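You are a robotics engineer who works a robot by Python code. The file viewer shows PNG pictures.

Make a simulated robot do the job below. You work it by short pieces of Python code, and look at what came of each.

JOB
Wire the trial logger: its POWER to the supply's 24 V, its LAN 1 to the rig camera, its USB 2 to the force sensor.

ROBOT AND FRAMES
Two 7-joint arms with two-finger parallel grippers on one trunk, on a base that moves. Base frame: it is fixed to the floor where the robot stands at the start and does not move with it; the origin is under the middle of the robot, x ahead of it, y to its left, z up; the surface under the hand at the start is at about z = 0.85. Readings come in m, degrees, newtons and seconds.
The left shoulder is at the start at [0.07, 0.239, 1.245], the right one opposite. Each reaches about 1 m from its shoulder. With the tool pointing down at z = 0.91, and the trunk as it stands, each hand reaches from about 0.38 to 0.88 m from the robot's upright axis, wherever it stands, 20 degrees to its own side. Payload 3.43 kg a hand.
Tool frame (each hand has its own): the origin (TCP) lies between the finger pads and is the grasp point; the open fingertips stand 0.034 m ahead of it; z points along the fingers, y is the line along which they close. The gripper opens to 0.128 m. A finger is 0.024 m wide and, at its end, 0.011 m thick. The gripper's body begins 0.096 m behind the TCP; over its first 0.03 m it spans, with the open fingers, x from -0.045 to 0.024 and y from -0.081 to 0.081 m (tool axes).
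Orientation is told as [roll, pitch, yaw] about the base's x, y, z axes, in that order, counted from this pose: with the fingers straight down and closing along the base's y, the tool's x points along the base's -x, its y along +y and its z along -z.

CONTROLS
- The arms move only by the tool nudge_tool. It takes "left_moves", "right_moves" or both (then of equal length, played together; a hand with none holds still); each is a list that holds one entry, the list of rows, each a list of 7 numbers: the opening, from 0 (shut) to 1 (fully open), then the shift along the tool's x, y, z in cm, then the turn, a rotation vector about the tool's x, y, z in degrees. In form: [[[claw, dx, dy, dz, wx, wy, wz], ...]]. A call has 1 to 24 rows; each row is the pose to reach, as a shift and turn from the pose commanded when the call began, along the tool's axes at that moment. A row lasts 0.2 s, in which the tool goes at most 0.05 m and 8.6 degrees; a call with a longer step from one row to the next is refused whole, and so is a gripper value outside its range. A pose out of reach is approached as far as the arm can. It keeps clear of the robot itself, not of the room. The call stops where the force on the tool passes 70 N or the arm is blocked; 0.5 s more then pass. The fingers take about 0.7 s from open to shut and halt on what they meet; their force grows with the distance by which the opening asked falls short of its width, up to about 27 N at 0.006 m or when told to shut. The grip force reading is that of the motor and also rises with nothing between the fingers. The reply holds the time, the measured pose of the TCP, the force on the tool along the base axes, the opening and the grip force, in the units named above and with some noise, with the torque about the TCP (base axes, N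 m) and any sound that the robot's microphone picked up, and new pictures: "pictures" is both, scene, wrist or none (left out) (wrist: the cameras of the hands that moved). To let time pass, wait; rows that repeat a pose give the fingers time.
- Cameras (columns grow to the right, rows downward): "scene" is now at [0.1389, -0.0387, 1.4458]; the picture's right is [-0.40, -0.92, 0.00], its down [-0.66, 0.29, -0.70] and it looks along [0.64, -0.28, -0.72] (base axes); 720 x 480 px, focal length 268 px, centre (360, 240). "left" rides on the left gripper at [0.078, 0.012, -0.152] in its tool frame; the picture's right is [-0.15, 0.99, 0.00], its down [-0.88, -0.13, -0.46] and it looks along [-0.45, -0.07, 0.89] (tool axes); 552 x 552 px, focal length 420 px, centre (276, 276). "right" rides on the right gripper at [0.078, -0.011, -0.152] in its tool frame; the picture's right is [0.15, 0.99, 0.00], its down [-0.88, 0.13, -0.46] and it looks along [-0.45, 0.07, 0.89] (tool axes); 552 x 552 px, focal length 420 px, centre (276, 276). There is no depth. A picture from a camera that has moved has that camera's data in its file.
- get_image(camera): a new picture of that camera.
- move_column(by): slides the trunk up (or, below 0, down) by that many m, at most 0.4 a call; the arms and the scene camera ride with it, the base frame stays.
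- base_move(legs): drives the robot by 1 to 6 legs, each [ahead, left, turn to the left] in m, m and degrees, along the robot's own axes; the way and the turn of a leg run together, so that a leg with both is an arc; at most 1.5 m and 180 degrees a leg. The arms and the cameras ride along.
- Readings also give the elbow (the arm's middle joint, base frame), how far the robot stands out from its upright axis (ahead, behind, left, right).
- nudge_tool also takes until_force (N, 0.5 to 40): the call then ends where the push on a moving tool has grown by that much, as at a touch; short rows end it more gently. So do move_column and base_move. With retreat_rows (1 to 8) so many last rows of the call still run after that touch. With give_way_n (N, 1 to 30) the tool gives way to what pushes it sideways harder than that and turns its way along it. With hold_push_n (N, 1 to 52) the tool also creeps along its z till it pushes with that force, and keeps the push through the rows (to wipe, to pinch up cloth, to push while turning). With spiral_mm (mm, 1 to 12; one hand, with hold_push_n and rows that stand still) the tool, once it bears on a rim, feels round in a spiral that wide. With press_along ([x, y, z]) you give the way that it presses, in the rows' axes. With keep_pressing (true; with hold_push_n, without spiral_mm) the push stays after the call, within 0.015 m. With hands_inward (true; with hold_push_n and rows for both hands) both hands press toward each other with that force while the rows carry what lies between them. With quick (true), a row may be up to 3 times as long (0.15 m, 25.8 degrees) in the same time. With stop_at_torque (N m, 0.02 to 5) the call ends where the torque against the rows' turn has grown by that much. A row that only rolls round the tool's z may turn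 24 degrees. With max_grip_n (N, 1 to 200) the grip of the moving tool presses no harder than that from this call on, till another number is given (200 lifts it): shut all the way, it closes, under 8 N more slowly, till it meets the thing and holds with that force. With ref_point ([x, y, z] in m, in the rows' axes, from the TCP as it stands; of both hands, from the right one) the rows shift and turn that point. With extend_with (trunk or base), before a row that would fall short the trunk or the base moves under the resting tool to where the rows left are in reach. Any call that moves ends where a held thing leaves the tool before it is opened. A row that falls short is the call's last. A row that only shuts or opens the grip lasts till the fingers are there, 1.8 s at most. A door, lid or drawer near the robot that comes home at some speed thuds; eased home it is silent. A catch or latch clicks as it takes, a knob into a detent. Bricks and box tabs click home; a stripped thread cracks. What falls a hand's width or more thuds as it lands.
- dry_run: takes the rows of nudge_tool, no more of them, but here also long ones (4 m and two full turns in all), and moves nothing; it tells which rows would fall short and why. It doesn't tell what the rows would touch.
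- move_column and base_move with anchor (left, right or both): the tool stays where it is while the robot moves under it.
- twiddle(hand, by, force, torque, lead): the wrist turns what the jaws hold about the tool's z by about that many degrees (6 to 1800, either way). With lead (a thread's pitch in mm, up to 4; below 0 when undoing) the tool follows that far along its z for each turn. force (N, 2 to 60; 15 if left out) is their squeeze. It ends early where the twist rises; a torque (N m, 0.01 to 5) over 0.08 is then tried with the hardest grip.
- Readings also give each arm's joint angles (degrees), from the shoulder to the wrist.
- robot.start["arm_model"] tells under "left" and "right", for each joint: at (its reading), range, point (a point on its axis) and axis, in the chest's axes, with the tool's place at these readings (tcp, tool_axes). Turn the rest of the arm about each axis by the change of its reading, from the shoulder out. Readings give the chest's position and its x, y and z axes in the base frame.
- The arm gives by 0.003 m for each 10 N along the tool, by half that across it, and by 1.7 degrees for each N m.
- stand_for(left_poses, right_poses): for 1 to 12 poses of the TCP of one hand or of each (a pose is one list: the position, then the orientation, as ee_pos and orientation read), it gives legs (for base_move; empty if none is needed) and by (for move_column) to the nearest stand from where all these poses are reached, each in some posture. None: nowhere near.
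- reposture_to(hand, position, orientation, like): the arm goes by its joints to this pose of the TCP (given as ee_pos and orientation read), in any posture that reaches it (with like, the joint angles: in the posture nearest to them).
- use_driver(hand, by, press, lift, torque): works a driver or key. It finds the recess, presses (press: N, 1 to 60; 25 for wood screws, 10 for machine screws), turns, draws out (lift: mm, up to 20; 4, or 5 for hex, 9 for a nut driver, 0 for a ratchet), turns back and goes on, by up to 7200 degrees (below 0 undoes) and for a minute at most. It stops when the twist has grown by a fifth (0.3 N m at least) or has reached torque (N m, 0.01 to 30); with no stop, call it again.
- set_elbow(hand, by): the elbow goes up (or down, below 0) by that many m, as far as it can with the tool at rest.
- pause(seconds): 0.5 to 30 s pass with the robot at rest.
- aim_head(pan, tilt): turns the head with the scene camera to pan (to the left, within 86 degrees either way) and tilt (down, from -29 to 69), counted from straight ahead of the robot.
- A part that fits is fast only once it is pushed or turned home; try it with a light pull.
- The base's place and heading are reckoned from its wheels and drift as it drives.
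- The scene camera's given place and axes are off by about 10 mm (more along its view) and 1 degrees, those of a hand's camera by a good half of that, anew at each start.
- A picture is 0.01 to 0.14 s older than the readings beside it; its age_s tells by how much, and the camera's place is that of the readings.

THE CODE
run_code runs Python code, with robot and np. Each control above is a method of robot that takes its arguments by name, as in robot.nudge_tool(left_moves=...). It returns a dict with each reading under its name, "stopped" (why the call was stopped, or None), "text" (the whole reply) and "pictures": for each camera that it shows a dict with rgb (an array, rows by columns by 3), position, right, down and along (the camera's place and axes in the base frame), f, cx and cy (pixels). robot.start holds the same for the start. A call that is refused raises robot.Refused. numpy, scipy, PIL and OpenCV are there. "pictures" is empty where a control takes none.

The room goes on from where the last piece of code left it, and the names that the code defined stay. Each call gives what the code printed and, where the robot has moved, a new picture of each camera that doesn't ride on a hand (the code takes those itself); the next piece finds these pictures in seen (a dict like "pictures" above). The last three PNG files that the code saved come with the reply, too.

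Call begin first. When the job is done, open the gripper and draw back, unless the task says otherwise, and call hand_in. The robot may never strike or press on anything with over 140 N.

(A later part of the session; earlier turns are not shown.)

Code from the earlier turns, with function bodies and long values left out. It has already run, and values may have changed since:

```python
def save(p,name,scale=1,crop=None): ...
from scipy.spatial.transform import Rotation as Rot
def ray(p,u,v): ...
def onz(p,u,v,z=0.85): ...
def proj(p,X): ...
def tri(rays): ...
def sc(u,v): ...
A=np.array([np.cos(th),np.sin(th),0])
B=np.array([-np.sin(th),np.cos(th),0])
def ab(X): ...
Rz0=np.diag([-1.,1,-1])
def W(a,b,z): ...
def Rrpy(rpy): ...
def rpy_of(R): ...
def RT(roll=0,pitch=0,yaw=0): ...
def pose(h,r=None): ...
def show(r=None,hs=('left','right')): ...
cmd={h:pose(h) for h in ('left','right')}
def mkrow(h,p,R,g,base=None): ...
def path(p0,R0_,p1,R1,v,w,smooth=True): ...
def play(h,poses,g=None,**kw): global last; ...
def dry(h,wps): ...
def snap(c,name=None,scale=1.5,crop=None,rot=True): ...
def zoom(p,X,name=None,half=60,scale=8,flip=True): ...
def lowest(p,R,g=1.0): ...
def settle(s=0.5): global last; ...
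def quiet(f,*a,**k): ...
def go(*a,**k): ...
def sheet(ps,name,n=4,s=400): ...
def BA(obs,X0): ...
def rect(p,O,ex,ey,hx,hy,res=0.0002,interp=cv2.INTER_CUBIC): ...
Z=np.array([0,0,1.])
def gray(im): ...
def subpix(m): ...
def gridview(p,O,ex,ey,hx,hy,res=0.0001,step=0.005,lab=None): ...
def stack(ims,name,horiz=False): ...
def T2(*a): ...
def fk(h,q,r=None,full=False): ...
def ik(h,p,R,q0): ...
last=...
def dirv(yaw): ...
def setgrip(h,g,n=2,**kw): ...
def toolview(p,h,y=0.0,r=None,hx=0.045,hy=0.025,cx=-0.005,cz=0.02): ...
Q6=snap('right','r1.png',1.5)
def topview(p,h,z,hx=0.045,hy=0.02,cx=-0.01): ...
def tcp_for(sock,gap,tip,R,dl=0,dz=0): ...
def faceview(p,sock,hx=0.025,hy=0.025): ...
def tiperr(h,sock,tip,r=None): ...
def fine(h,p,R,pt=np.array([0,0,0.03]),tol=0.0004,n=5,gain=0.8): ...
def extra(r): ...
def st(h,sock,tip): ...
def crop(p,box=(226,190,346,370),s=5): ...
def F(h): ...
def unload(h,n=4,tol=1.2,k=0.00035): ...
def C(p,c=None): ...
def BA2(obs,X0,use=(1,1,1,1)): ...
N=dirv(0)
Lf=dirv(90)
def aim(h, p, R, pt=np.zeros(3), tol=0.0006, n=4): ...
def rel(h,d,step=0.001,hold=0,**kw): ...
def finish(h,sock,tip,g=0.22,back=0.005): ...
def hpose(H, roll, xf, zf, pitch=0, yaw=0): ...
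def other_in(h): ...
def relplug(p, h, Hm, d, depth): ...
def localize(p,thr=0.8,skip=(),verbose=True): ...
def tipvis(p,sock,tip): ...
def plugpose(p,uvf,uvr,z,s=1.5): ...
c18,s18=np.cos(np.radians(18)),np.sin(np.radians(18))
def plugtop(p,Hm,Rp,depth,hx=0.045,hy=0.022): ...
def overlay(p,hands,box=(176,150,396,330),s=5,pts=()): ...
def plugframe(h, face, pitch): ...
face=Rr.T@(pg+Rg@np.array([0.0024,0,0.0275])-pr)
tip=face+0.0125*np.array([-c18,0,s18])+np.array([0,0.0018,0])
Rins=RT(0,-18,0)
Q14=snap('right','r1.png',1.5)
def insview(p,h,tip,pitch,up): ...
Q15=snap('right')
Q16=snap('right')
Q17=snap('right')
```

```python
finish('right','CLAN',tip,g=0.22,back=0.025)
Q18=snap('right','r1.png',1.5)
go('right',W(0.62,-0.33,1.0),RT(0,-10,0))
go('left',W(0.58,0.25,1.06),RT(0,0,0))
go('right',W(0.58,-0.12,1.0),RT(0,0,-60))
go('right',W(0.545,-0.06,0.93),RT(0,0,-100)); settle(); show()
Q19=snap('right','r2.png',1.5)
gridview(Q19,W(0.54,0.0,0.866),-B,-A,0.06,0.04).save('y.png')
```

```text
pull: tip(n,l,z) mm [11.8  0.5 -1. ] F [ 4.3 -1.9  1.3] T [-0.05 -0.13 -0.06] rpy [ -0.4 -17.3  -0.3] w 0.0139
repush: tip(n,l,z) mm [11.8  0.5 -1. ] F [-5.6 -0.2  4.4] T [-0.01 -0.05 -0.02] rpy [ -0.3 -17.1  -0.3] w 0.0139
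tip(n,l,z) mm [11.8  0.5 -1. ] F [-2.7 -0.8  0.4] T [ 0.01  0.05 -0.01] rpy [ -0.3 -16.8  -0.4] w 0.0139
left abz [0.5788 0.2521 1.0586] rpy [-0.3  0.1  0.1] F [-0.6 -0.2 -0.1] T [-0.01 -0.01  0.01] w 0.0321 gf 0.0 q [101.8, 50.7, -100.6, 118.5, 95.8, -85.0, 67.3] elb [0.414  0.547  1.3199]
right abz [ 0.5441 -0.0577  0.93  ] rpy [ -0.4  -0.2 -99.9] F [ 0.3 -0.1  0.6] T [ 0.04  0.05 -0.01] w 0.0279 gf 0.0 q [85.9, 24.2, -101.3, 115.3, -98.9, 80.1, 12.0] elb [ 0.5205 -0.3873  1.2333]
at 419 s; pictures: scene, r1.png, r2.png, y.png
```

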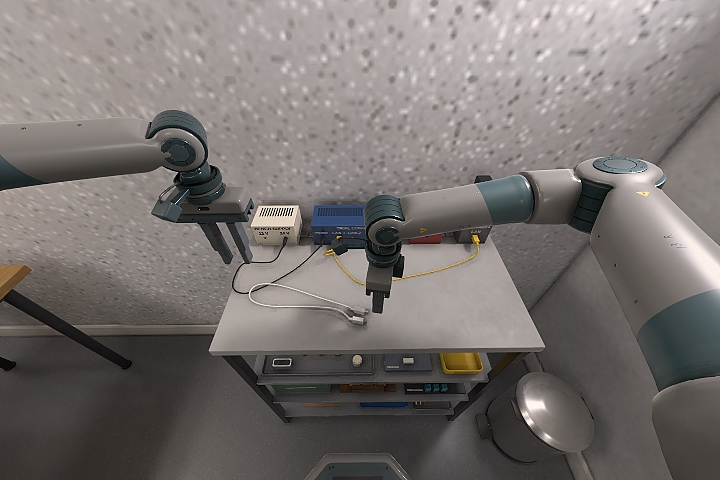

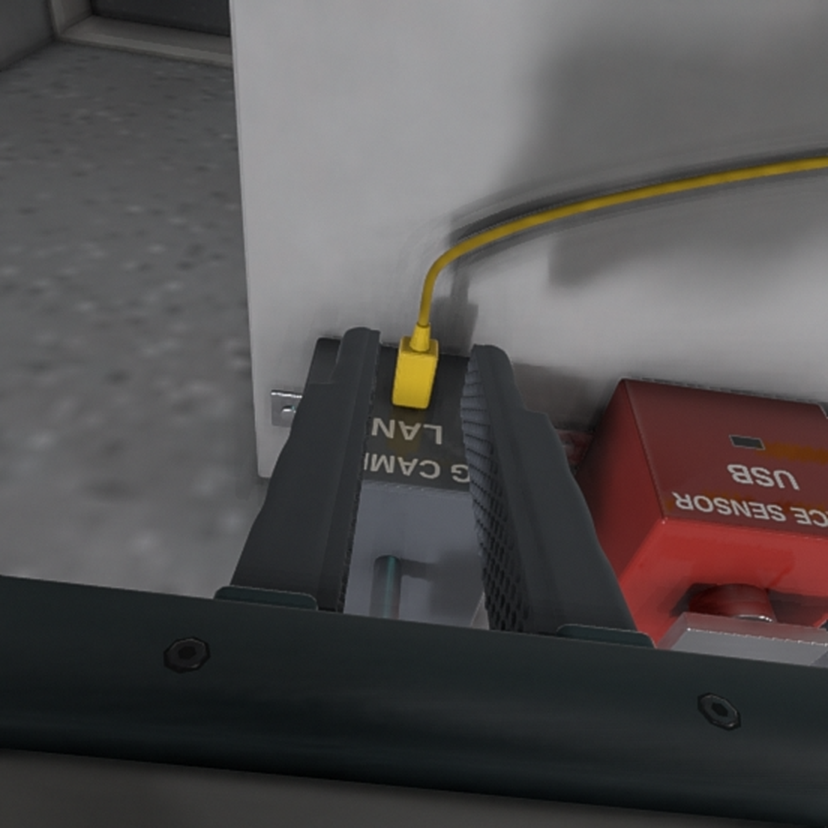

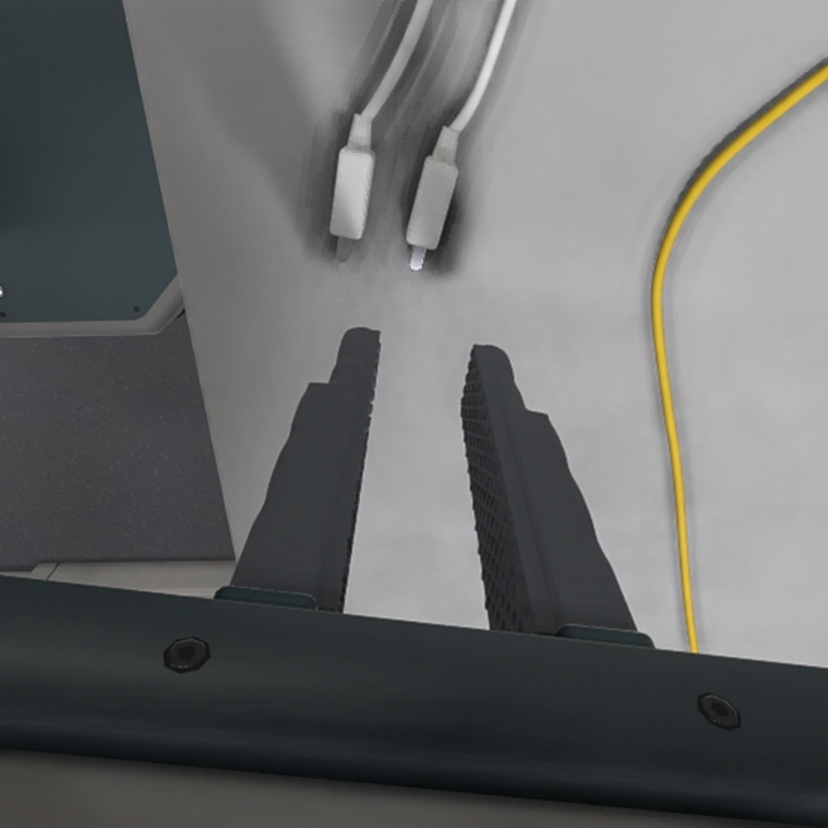

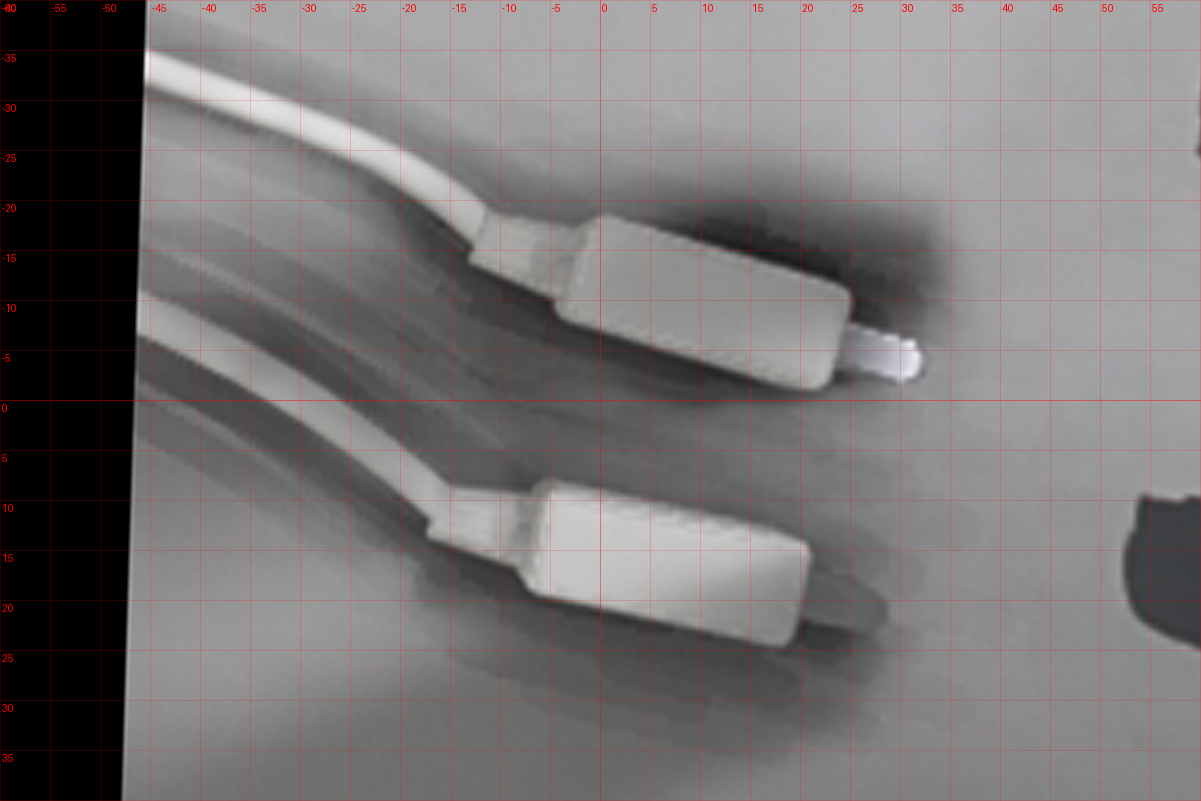

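```python
yw=-105.5; fb=W(0.5462,-0.0238,0.858)
Rw=RT(0,0,yw); gp=fb+dirv(yw)*0.0035-Rw[:,1]*0.0018
go('right',np.r_[gp[:2],0.908],Rw,g=0.125,v=0.012); settle(); show(hs=['right'])
Q20=snap('right')
stack([topview(Q20,'right',Q20['pose'][0][2]-0.867,cx=0.01,hy=0.03),gridview(Q6,W(0.54,-0.01,0.858),dirv(yw),-Z,0.045,0.02)],'y.png')
# height of the body from two views
print(T2((Q19,(422/1.5,246/1.5)),(Q20,proj(C(Q20),W(0.5462,-0.0238,0.866)))))
```

```text
right abz [ 0.5441 -0.0265  0.9069] rpy [   0.2   -0.1 -105.4] F [ 0.5 -0.4 -0.4] T [-0.   -0.04  0.01] w 0.0159 gf 0.1 q [83.3, 19.9, -101.7, 112.2, -101.5, 79.6, 19.0] elb [ 0.5279 -0.3601  1.2126]
(array([ 0.5463, -0.0238,  0.8661]), array([0.1, 0.1]))
at 421 s; pictures: scene, y.png
```

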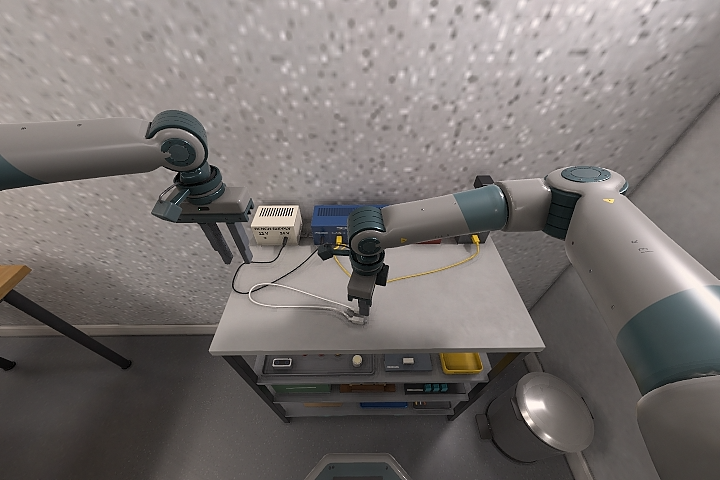

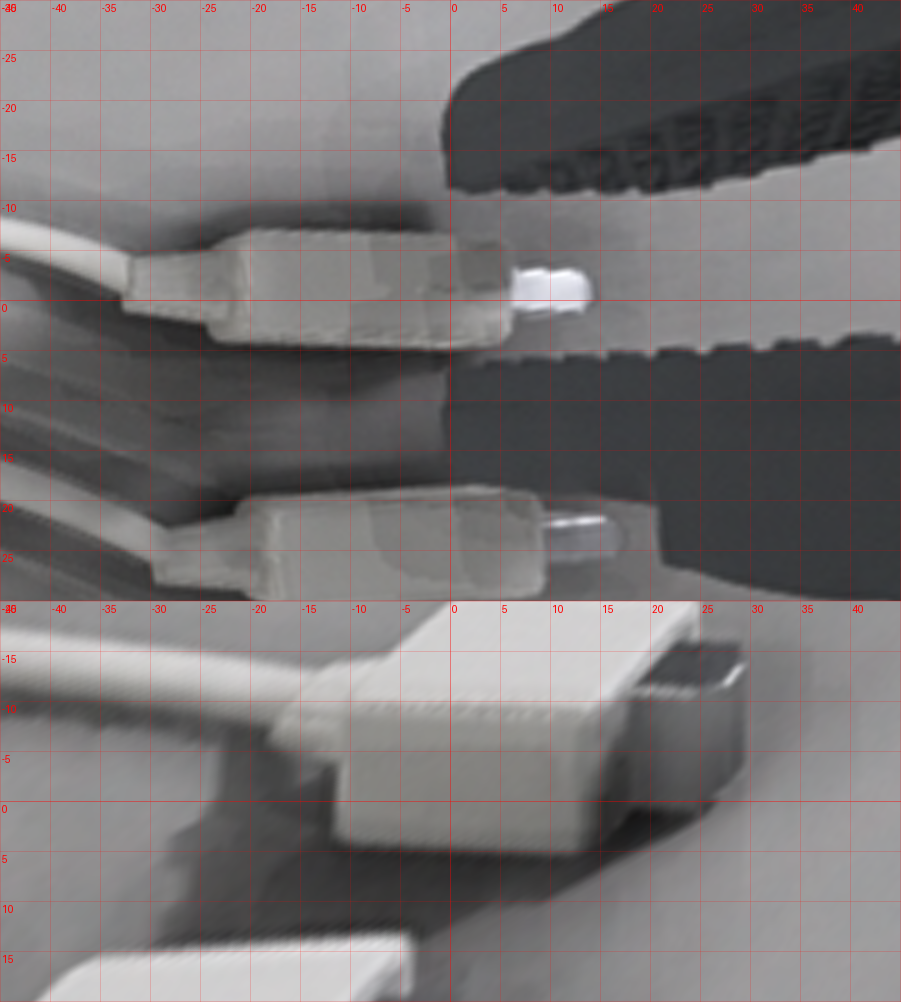

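```python
rel('right',-Z*0.028+Rw@np.array([0.0005,0,0]),step=0.0015,until_force=2.5); show(hs=['right'])
rel('right',Z*0.001); settle()
Q21=snap('right')
v=[topview(Q21,'right',0.019,cx=0.01,hy=0.03)]
if pose('right')[0][2]<0.8875:
    extra(setgrip('right',0.0)); show(hs=['right'])
    pg,Rg=pose('right')
    go('right',pg+Z*0.06,v=0.012,floor=0.84); settle(); show(hs=['right'])
    Q22=snap('right'); v.append(topview(Q22,'right',0.019,cx=0.01))
stack(v,'y.png')
```

```text
["stopped in row 18 (right hand): the force on the tool changed by as much as was asked; the commanded pose now lies on the row's line, as far along as the tool got"]
right abz [ 0.5444 -0.0269  0.8838] rpy [   0.1   -0.1 -105.4] F [-0.1  0.1  0. ] T [-0.02 -0.01 -0.02] w 0.0159 gf 0.0 q [81.3, 19.7, -102.8, 110.9, -103.8, 78.5, 18.6] elb [ 0.5271 -0.3587  1.1966]
STOPPED stopped in row 18 (right hand): the force on the tool changed by as much as was asked; the commanded pose now lies on the row's line, as far along as the tool got
right abz [ 0.5442 -0.0263  0.8858] rpy [   0.1   -0.1 -105.4] F [-0.   0.3  0. ] T [ 0.03 -0.01  0.02] w 0.0099 gf 27.3 q [81.4, 19.6, -102.7, 110.8, -103.6, 78.6, 18.6] elb [ 0.5264 -0.3578  1.1962]
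right abz [ 0.5434 -0.0278  0.9471] rpy [   0.1   -0.1 -105.4] F [ 0.2 -0.2  0.4] T [-0.01 -0.04  0.04] w 0.0099 gf 26.9 q [86.1, 20.5, -98.9, 113.9, -97.8, 82.3, 19.4] elb [ 0.5274 -0.3617  1.2329]
at 429 s; pictures: scene, y.png
```

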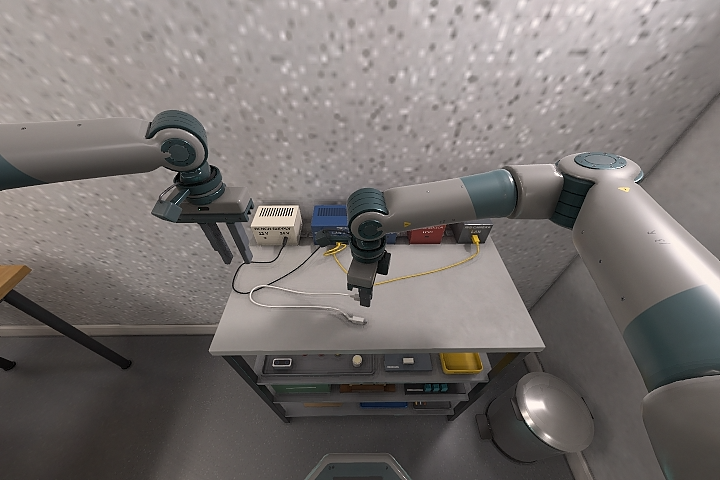

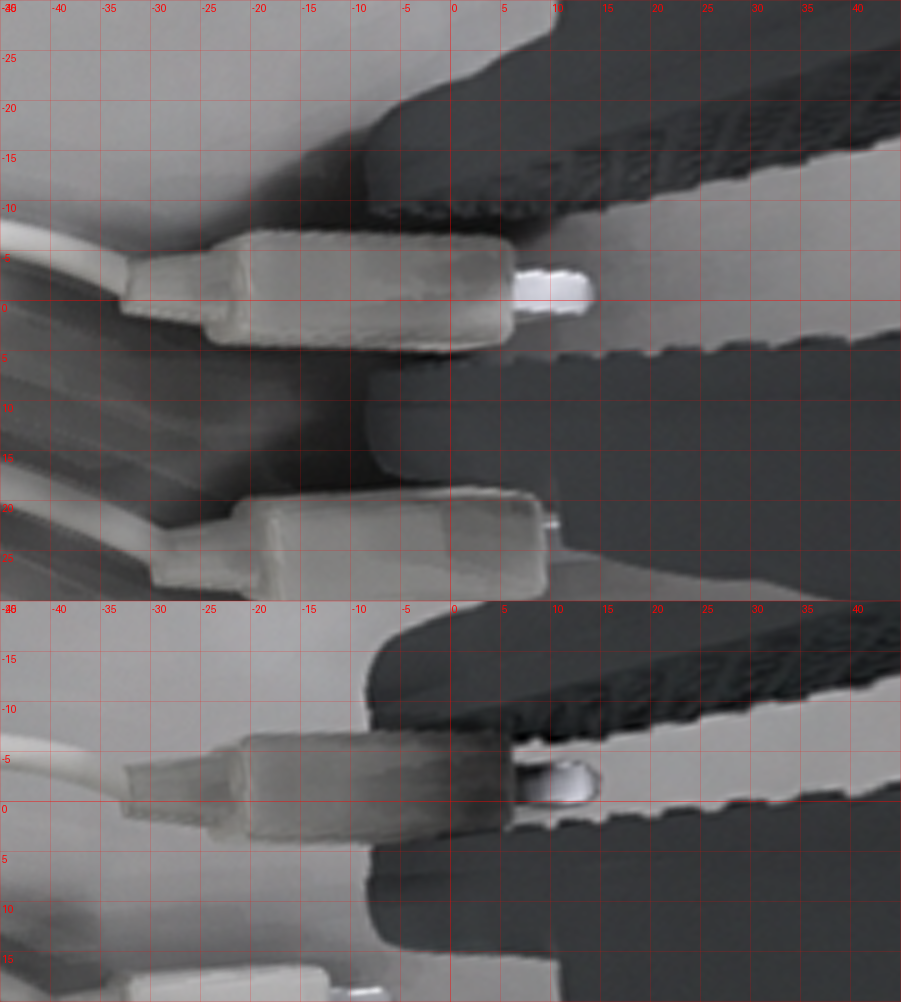

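```python
H=W(0.67,-0.04,0.96); gf=np.array([0.0037,0,0.027])
pG,RG=hpose(H,45,gf[0],gf[2])
go('right',W(0.60,-0.04,0.98),RT(0,0,-55),v=0.02)
go('right',W(0.66,-0.05,0.985),RT(15,0,0),v=0.02)
go('right',pG,RG,v=0.02); settle()
pg,Rg=pose('right'); Hm=pg+Rg@gf
pR,RR=hpose(Hm,-45,-0.0245,0.0245)
go('left',pR-RR[:,2]*0.11,RR,g=0.26)
go('left',pR-RR[:,2]*0.035,RR,v=0.015); settle(); show()
a1=snap('left'); a2=snap('right'); sheet([a1,a2],'c.png',2,800)
pg,Rg=pose('right'); Hm=pg+Rg@gf
stack([relplug(a1,'left',Hm,N,0.005),topview(a2,'right',0.019,cx=0.01)],'y.png')
```

```text
left abz [0.6447 0.0017 1.0005] rpy [-45.2   0.   -0.1] F [ 0.4 -0.3 -0.1] T [-0.05 -0.01 -0.01] w 0.0328 gf 0.2 q [79.6, 36.5, -89.6, 103.1, 103.1, -45.5, 57.0] elb [0.4788 0.4632 1.1975]
right abz [ 0.6738 -0.0602  0.9775] rpy [44.9  0.2 -0.3] F [ 0.   0.8 -0.6] T [-0.02 -0.01  0.01] w 0.0099 gf 26.5 q [72.6, 39.3, -81.6, 96.6, -74.3, 52.9, -133.8] elb [ 0.4519 -0.4854  1.1635]
at 441 s; pictures: scene, c.png, y.png
```

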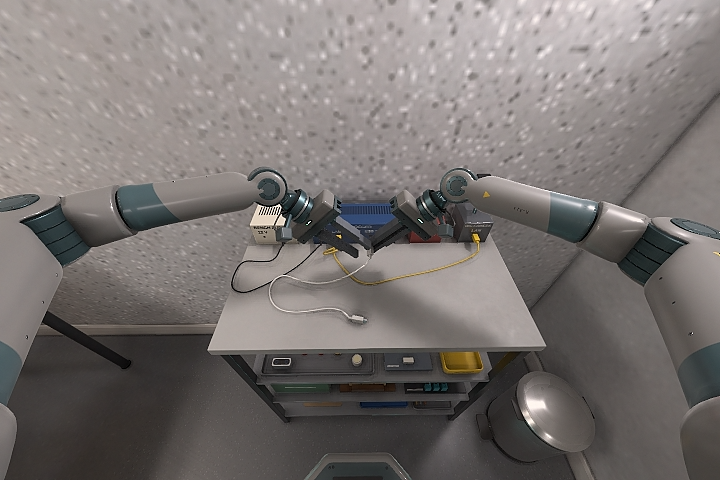

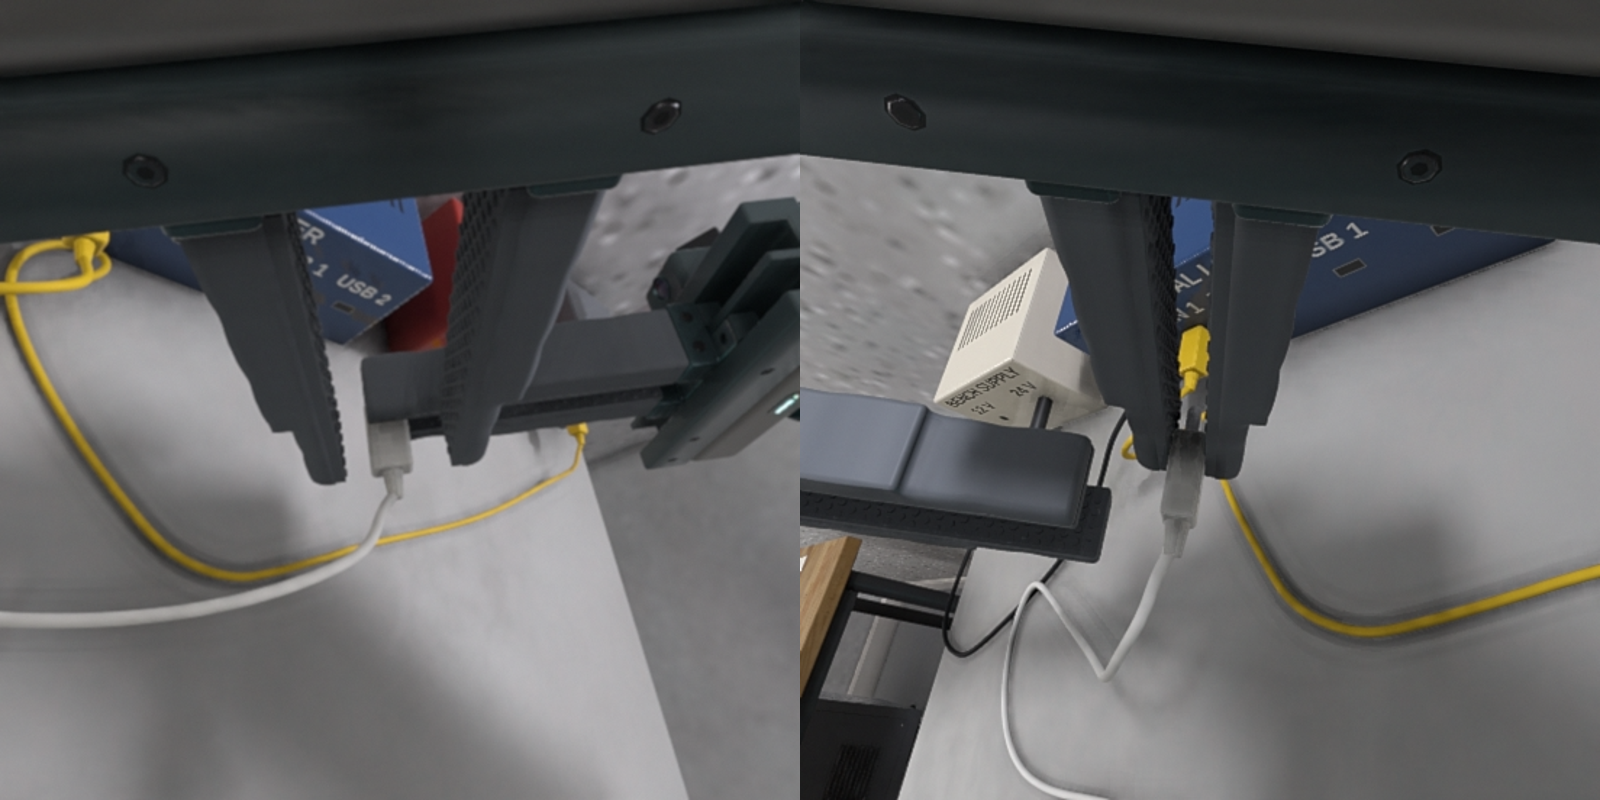

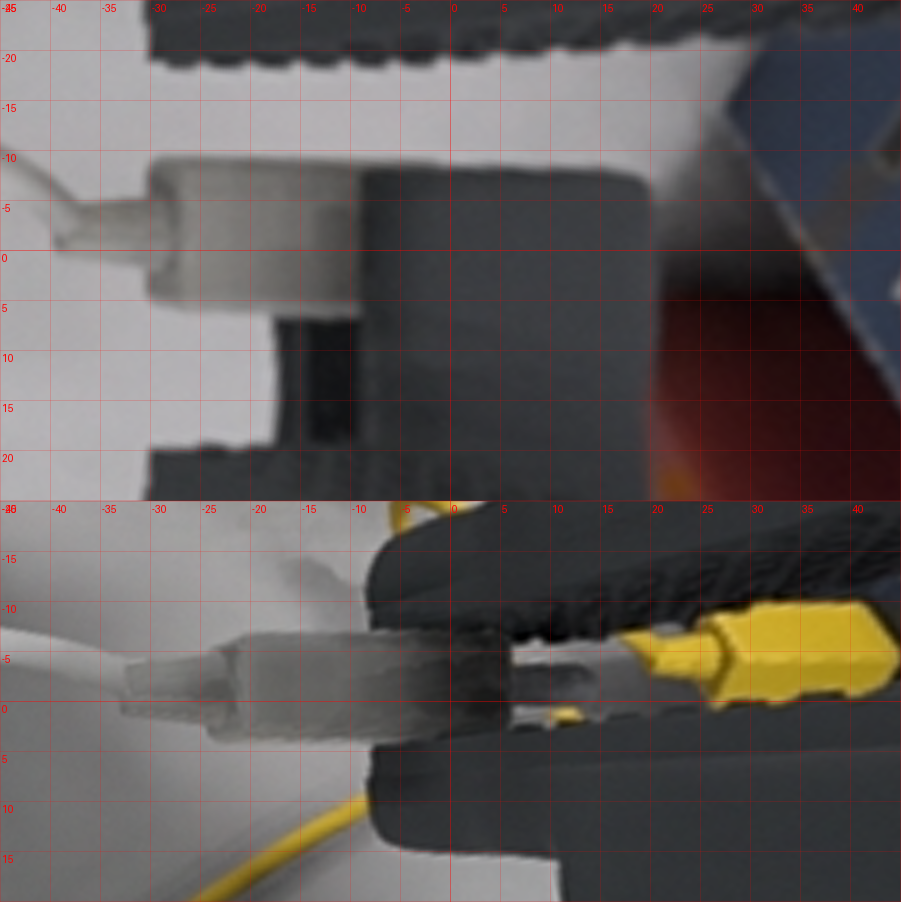

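```python
pR,RR=hpose(Hm,-45,-0.0245,0.0245)
go('left',pR+RR[:,1]*0.0006,RR,v=0.004,until_force=4); settle(); show()
a1=snap('left'); a2=snap('right')
pl,Rl=pose('left'); pg,Rg=pose('right'); face=Rl.T@(pg+Rg@gf-pl); print(face)
stack([topview(a1,'left',face[2]-0.005,cx=0,hy=0.025),topview(a2,'right',0.019,cx=0.01)],'y.png')
```

```text
left abz [ 0.6466 -0.0244  0.9742] rpy [-45.3   0.1   0.4] F [ 0.5 -0.7 -1.2] T [ 0.01  0.   -0.01] w 0.0328 gf 0.1 q [77.7, 33.3, -90.8, 101.2, 99.9, -43.3, 59.0] elb [0.49   0.4462 1.1804]
right abz [ 0.674  -0.0604  0.9774] rpy [44.9  0.2 -0.3] F [-0.6  0.2 -1. ] T [-0.01 -0.01 -0.02] w 0.0099 gf 27.1 q [72.6, 39.3, -81.5, 96.6, -74.3, 53.0, -133.9] elb [ 0.4519 -0.4854  1.1635]
[-0.0236 -0.0008  0.0234]
at 444 s; pictures: scene, y.png
```

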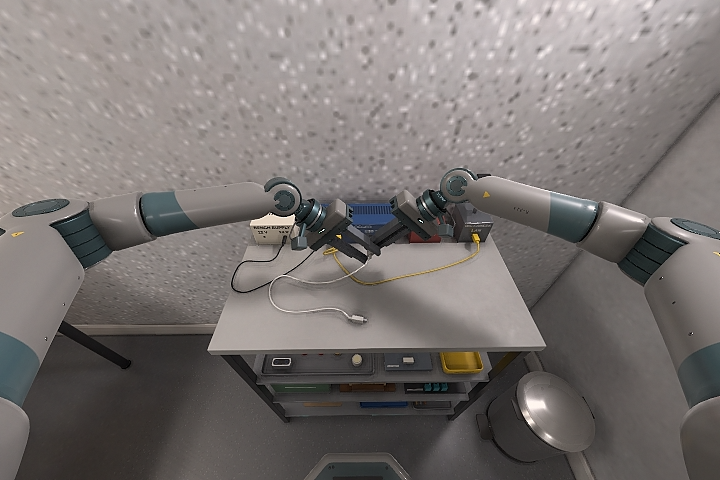

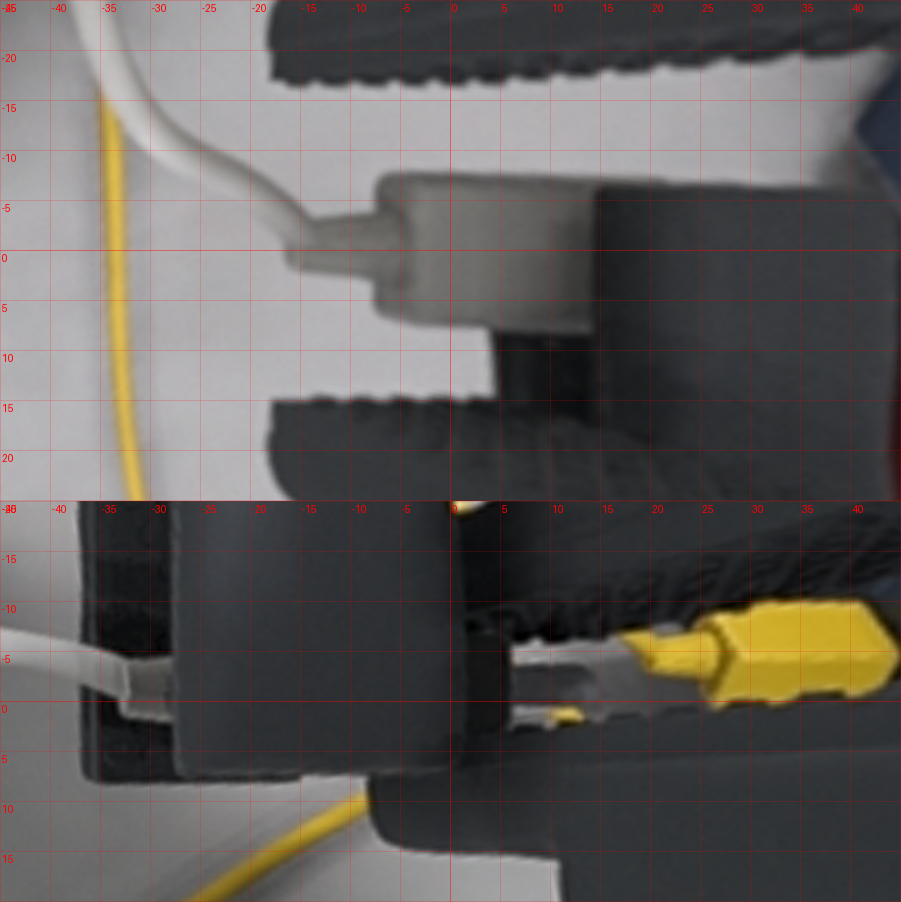

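```python
rel('left',Rl@np.array([0.0003,-0.0009,0.0]),hold=1,until_force=4)
extra(setgrip('left',0.15,2)); extra(setgrip('left',0.0)); settle(); show()
a2=snap('right')
pl,Rl=pose('left'); pg,Rg=pose('right'); face=Rl.T@(pg+Rg@gf-pl); print(face)
v=[topview(a2,'right',0.019,cx=0.01)]
if 0.013<last['left_grip_width']<0.017:
    cmd['right']=pose('right'); extra(setgrip('right',0.25,3))
    go('right',pg-Rg[:,2]*0.05+N*0.004,Rg,v=0.01); settle(); show()
    a3=snap('left'); a4=snap('right')
    v+=[topview(a3,'left',face[2]-0.005,cx=0,hy=0.02),toolview(a4,'left',cx=0,cz=0.026,hy=0.02)]
stack(v,'y.png')
```

```text
left abz [ 0.6457 -0.0253  0.976 ] rpy [-45.2   0.2   0.4] F [1.3 0.4 0.6] T [ 0.08 -0.04  0.04] w 0.0149 gf 27.0 q [77.8, 33.3, -90.8, 101.3, 99.8, -43.4, 59.3] elb [0.4923 0.4486 1.1849]
right abz [ 0.6734 -0.0611  0.9771] rpy [44.9  0.3 -0.3] F [ 0.2 -0.5  0.7] T [-0.02  0.05 -0.03] w 0.0099 gf 26.9 q [72.6, 39.3, -81.5, 96.6, -74.2, 53.0, -133.9] elb [ 0.4519 -0.4854  1.1635]
[-0.024   0.0009  0.0246]
left abz [ 0.6457 -0.0253  0.9762] rpy [-45.3   0.2   0.4] F [0.4 0.1 0.5] T [-0.02  0.   -0.03] w 0.0148 gf 27.1 q [77.8, 33.3, -90.7, 101.3, 99.8, -43.4, 59.2] elb [0.4923 0.4486 1.1849]
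right abz [ 0.6763 -0.0985  1.0138] rpy [45.   0.5 -0.3] F [-0.5  0.  -0.2] T [ 0.01 -0.02  0.  ] w 0.0319 gf 0.0 q [74.6, 43.2, -78.9, 97.1, -70.4, 57.5, -135.9] elb [ 0.4413 -0.5105  1.1793]
at 451 s; pictures: scene, y.png
```

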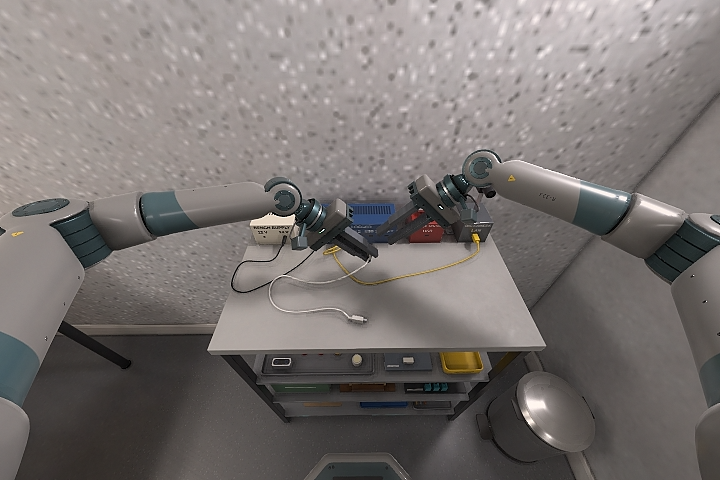

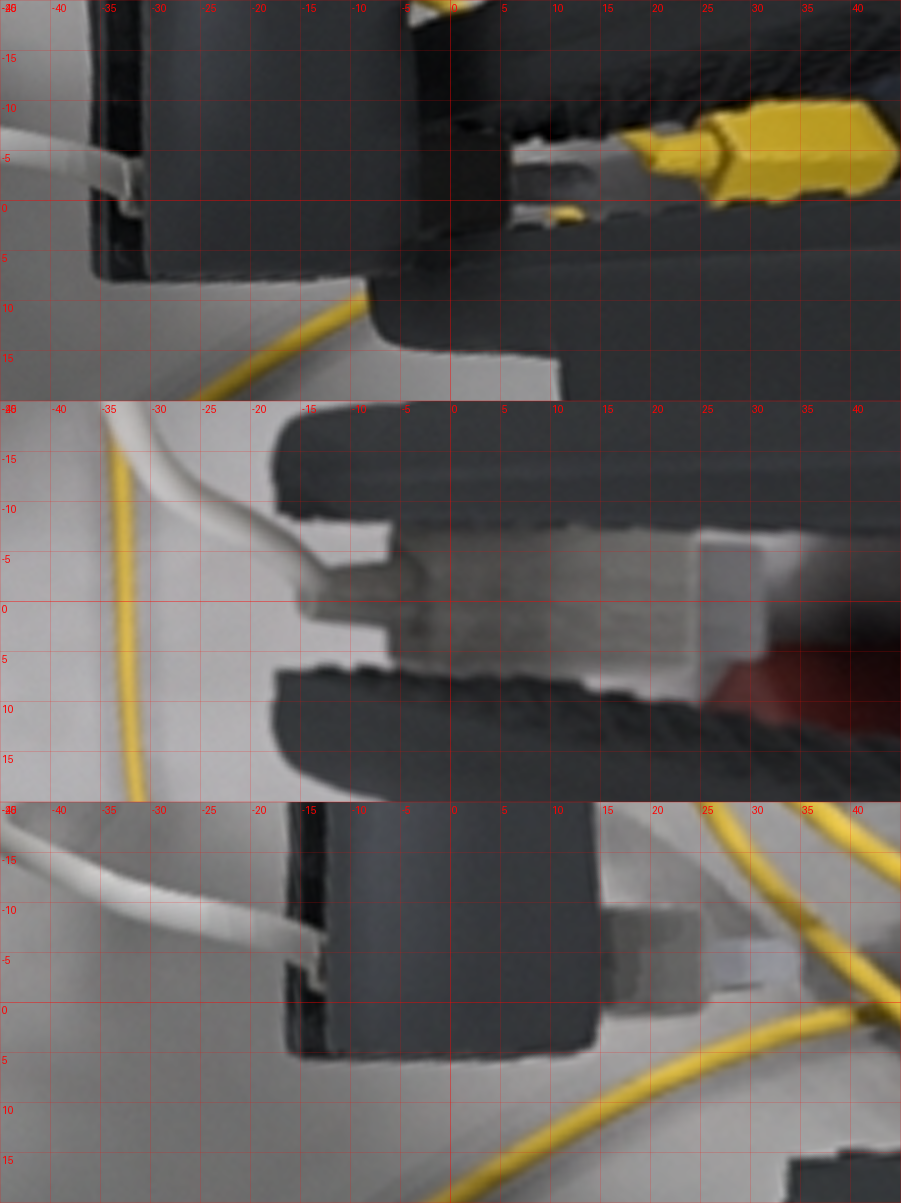

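```python
go('right',W(0.60,-0.28,1.06),RT(20,0,0))
go('right',W(0.56,-0.36,1.08),RT(0,0,0))
tip=np.array([-0.034,0,0.0245]); Rins=RT()
go('left',W(0.69,-0.07,0.95),Rins,v=0.02)
go('left',tcp_for('USB2',0.030,tip,Rins),Rins,v=0.015)
go('left',tcp_for('USB2',0.014,tip,Rins),Rins,v=0.006); settle(); st('left','USB2',tip); show(hs=['left'])
P30=snap('left','l.png',1.5); print(tipvis(P30,'USB2',tip))
stack([insview(P30,'left',tip,0,0.0023),faceview(P30,'USB2')],'y.png',True)
```

```text
tip(n,l,z) mm [-15.2   0.9   0.2] F [ 0.5 -0.2  0.2] T [0.01 0.03 0.04] rpy [-0.4  0.   0. ] w 0.0148
left abz [ 0.737  -0.0962  0.9097] rpy [-0.4  0.   0. ] F [ 0.5 -0.2  0.2] T [0.01 0.03 0.04] w 0.0148 gf 26.9 q [86.4, -3.9, -105.2, 56.7, 95.3, -75.0, 60.8] elb [0.5444 0.1795 1.2305]
loc [('LAN2', 0.98, -1.2, 1.1), ('USB1', 0.97, -0.6, 1.3), ('USB2', 0.87, 0.1, 1.4), ('SUSB', 0.95, 1.3, 1.7)] d [ 1.4 -0.2 -0.5] [-0.1  -0.    0.02] res [-0.3 -0.   0.  -0.   0.3  0.  -0.1  0.1]
[-13.8677   0.7373  -0.3431]
at 461 s; pictures: scene, l.png, y.png
```

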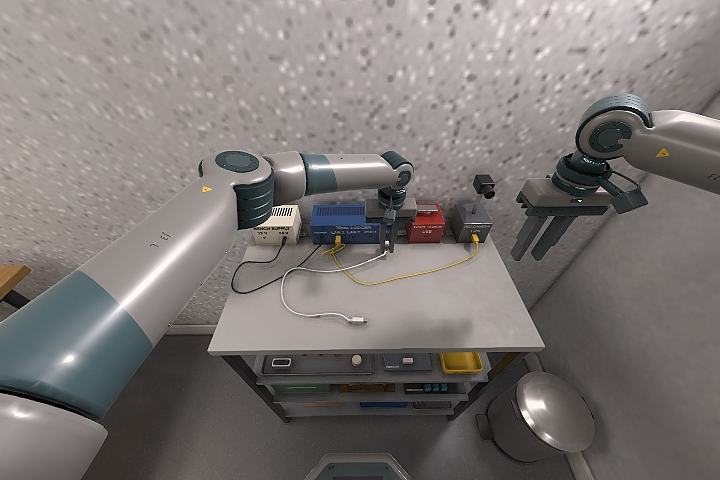

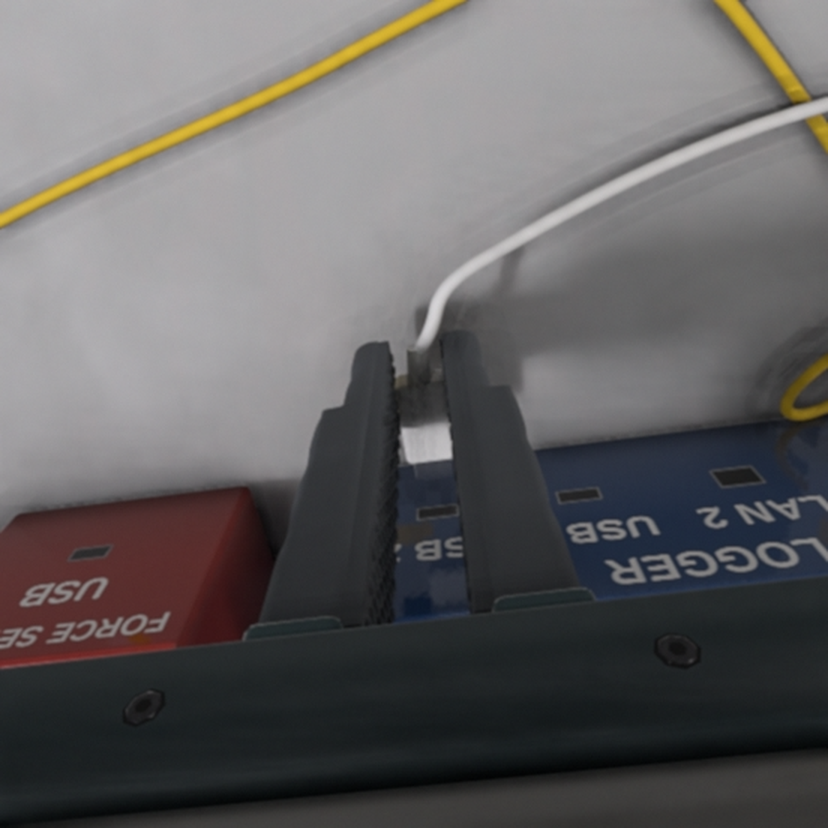

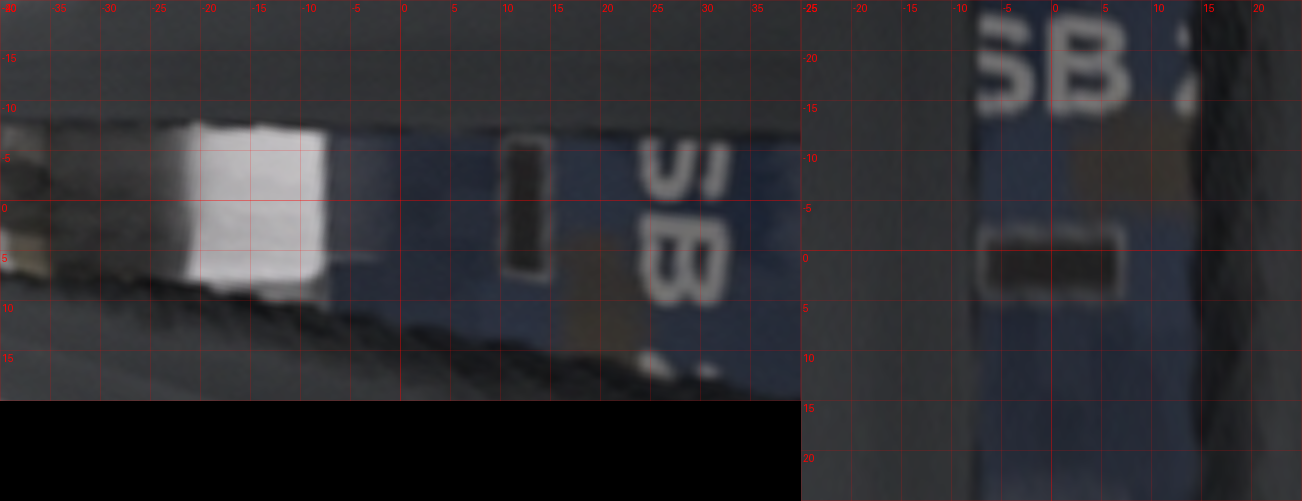

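```python
rel('left',N*0.009-Lf*0.0007+Z*0.0003,step=0.003,hold=1); settle(); st('left','USB2',tip)
P31=snap('left'); e=tipvis(P31,'USB2',tip); print(e)
if np.abs(e[1:]).max()>0.4:
    rel('left',-Lf*e[1]/1000-Z*e[2]/1000,hold=1); settle(); P31=snap('left'); e=tipvis(P31,'USB2',tip); print(e)
rel('left',N*0.012,until_force=5); st('left','USB2',tip)
P32=snap('left'); print(tipvis(P32,'USB2',tip))
stack([insview(P31,'left',tip,0,0.0023),insview(P32,'left',tip,0,0.0023)],'y.png')
```

```text
tip(n,l,z) mm [-3.8 -0.2  0.3] F [ 0.   0.4 -0.1] T [-0.03 -0.01  0.01] rpy [-0.4  0.   0. ] w 0.0148
loc [('LAN2', 0.98, 1.1, -1.2), ('USB1', 0.94, 1.1, -1.0), ('SUSB', 0.95, 0.8, -0.5)] d [-0.2  0.9 -0.5] [-0.05  0.01  0.05] res [-0.2 -0.   0.2 -0.  -0.   0.1]
[-4.0502  0.681  -0.2206]
loc [('LAN2', 0.98, -0.2, 0.3), ('USB1', 0.95, 0.3, 0.5), ('SUSB', 0.95, 1.6, 1.0)] d [ 0.8  0.5 -0.6] [-0.05  0.    0.05] res [-0.2 -0.   0.2 -0.   0.   0.1]
[-3.7107 -0.4463 -0.5136]
["stopped in row 6 (left hand): the force on the tool changed by as much as was asked; the commanded pose now lies on the row's line, as far along as the tool got"]
tip(n,l,z) mm [-1.3 -0.4  0.1] F [0.5 0.5 0.2] T [-0.04 -0.   -0.03] rpy [-0.4  0.   0. ] w 0.0148
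loc [('LAN2', 0.98, 0.2, 0.6), ('USB1', 0.94, 0.5, 0.7), ('SUSB', 0.95, 1.5, 1.2)] d [ 0.6  0.6 -0.1] [-0.05 -0.    0.05] res [-0.1 -0.   0.2 -0.   0.   0.1]
[-0.7062  0.1823  0.0344]
at 465 s; pictures: scene, y.png
```

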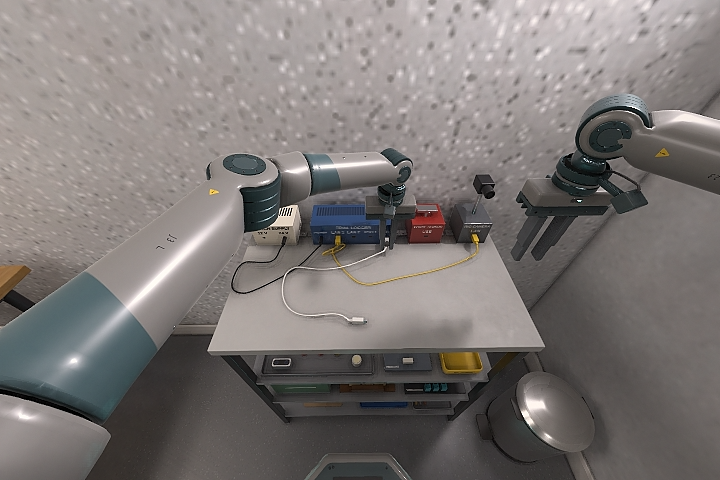

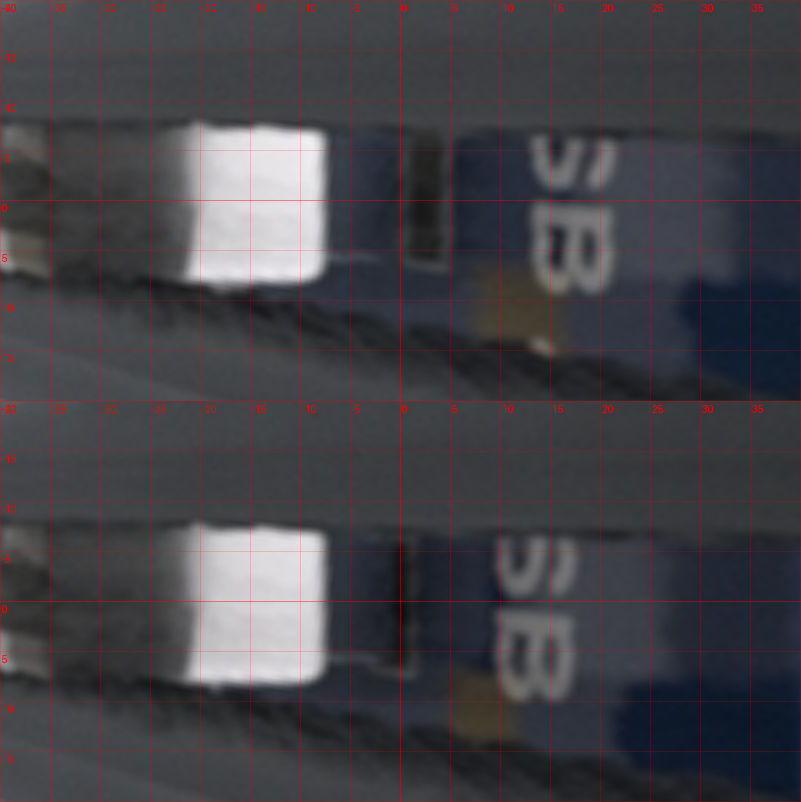

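```python
for i in range(4):
    rel('left',N*0.001,hold=3); st('left','USB2',tip)
    if F('left')[0]<-6: break
P33=snap('left'); print(tipvis(P33,'USB2',tip))
stack([insview(P33,'left',tip,0,0.0023)],'y.png')
```

```text
tip(n,l,z) mm [-2.1  0.2  0.9] F [-0.4  0.2  1.8] T [-0.03 -0.06  0.01] rpy [-0.4 -0.1  0. ] w 0.0148
tip(n,l,z) mm [0.3 0.6 0.7] F [-2.3  0.5  1.1] T [ 0.02 -0.    0.03] rpy [-0.4  0.   0. ] w 0.0148
tip(n,l,z) mm [0.3 0.6 0.7] F [-1.9  0.9  0.8] T [-0.01 -0.01  0.  ] rpy [-0.4  0.   0. ] w 0.0148
tip(n,l,z) mm [ 0.9 -0.8  0.3] F [-3.7  0.7  1. ] T [0.   0.04 0.  ] rpy [-0.4  0.3  0.1] w 0.0148
loc [('LAN2', 0.98, -0.1, 2.0), ('USB1', 0.95, 0.6, 1.9), ('SUSB', 0.94, 2.1, 1.8)] d [1.1 0.9 0.1] [-0.   -0.01 -0.03] res [-0.2  0.1  0.2 -0.  -0.  -0. ]
[1.9872 0.0699 0.4141]
at 469 s; pictures: scene, y.png
```

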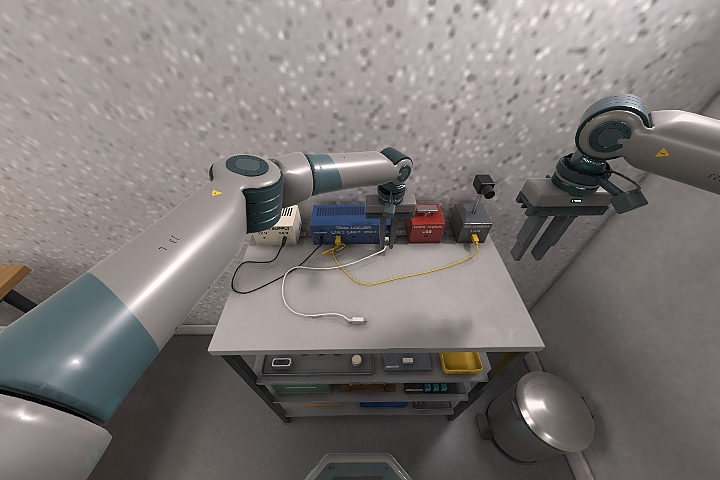

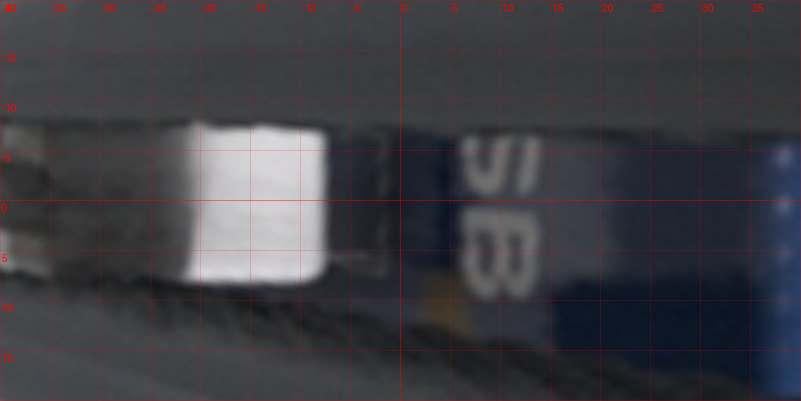

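```python
rel('left',Z*0.0004+Lf*0.0002,hold=1)
rel('left',N*0.005,until_force=8,hold=1); st('left','USB2',tip)
P34=snap('left'); e=tipvis(P34,'USB2',tip); print(e)
if e[0]>3:
    rel('left',N*0.014,until_force=15,hold=2); st('left','USB2',tip); settle(); st('left','USB2',tip)
P35=snap('left'); print(tipvis(P35,'USB2',tip))
stack([insview(P34,'left',tip,0,0.0023),insview(P35,'left',tip,0,0.0023)],'y.png')
```

```text
tip(n,l,z) mm [ 4.5 -1.3  1.9] F [-9.3  1.8  1. ] T [0.04 0.2  0.05] rpy [-0.4  0.7 -0. ] w 0.0148
loc [('LAN2', 0.98, 1.2, -1.9), ('USB1', 0.95, 1.2, -1.9), ('SUSB', 0.94, 0.8, -1.8)] d [-0.2  1.  -1.5] [-0.    0.01  0.01] res [-0.1 -0.   0.2 -0.   0.1 -0. ]
[ 4.2808 -0.2247  0.3851]
['heard: snap', "stopped in row 13 (left hand): the force on the tool changed by as much as was asked; the commanded pose now lies on the row's line, as far along as the tool got"]
tip(n,l,z) mm [ 8.6 -0.9  1.5] F [-7.1  2.1  1.5] T [0.05 0.05 0.07] rpy [-0.2  1.1  0. ] w 0.0148
tip(n,l,z) mm [ 8.5 -0.8  1.5] F [-6.9  0.2  2.6] T [-0.02  0.08 -0.02] rpy [-0.5  0.3  0. ] w 0.0148
loc [('LAN2', 0.98, -0.6, 0.2), ('USB1', 0.96, 0.1, -0.0), ('SUSB', 0.93, 0.8, -0.6)] d [ 0.7  0.3 -1.3] [ 0.02  0.   -0.07] res [-0.2  0.1  0.2 -0.   0.  -0.1]
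[ 9.2003 -0.5832  0.2276]
at 474 s; pictures: scene, y.png
```

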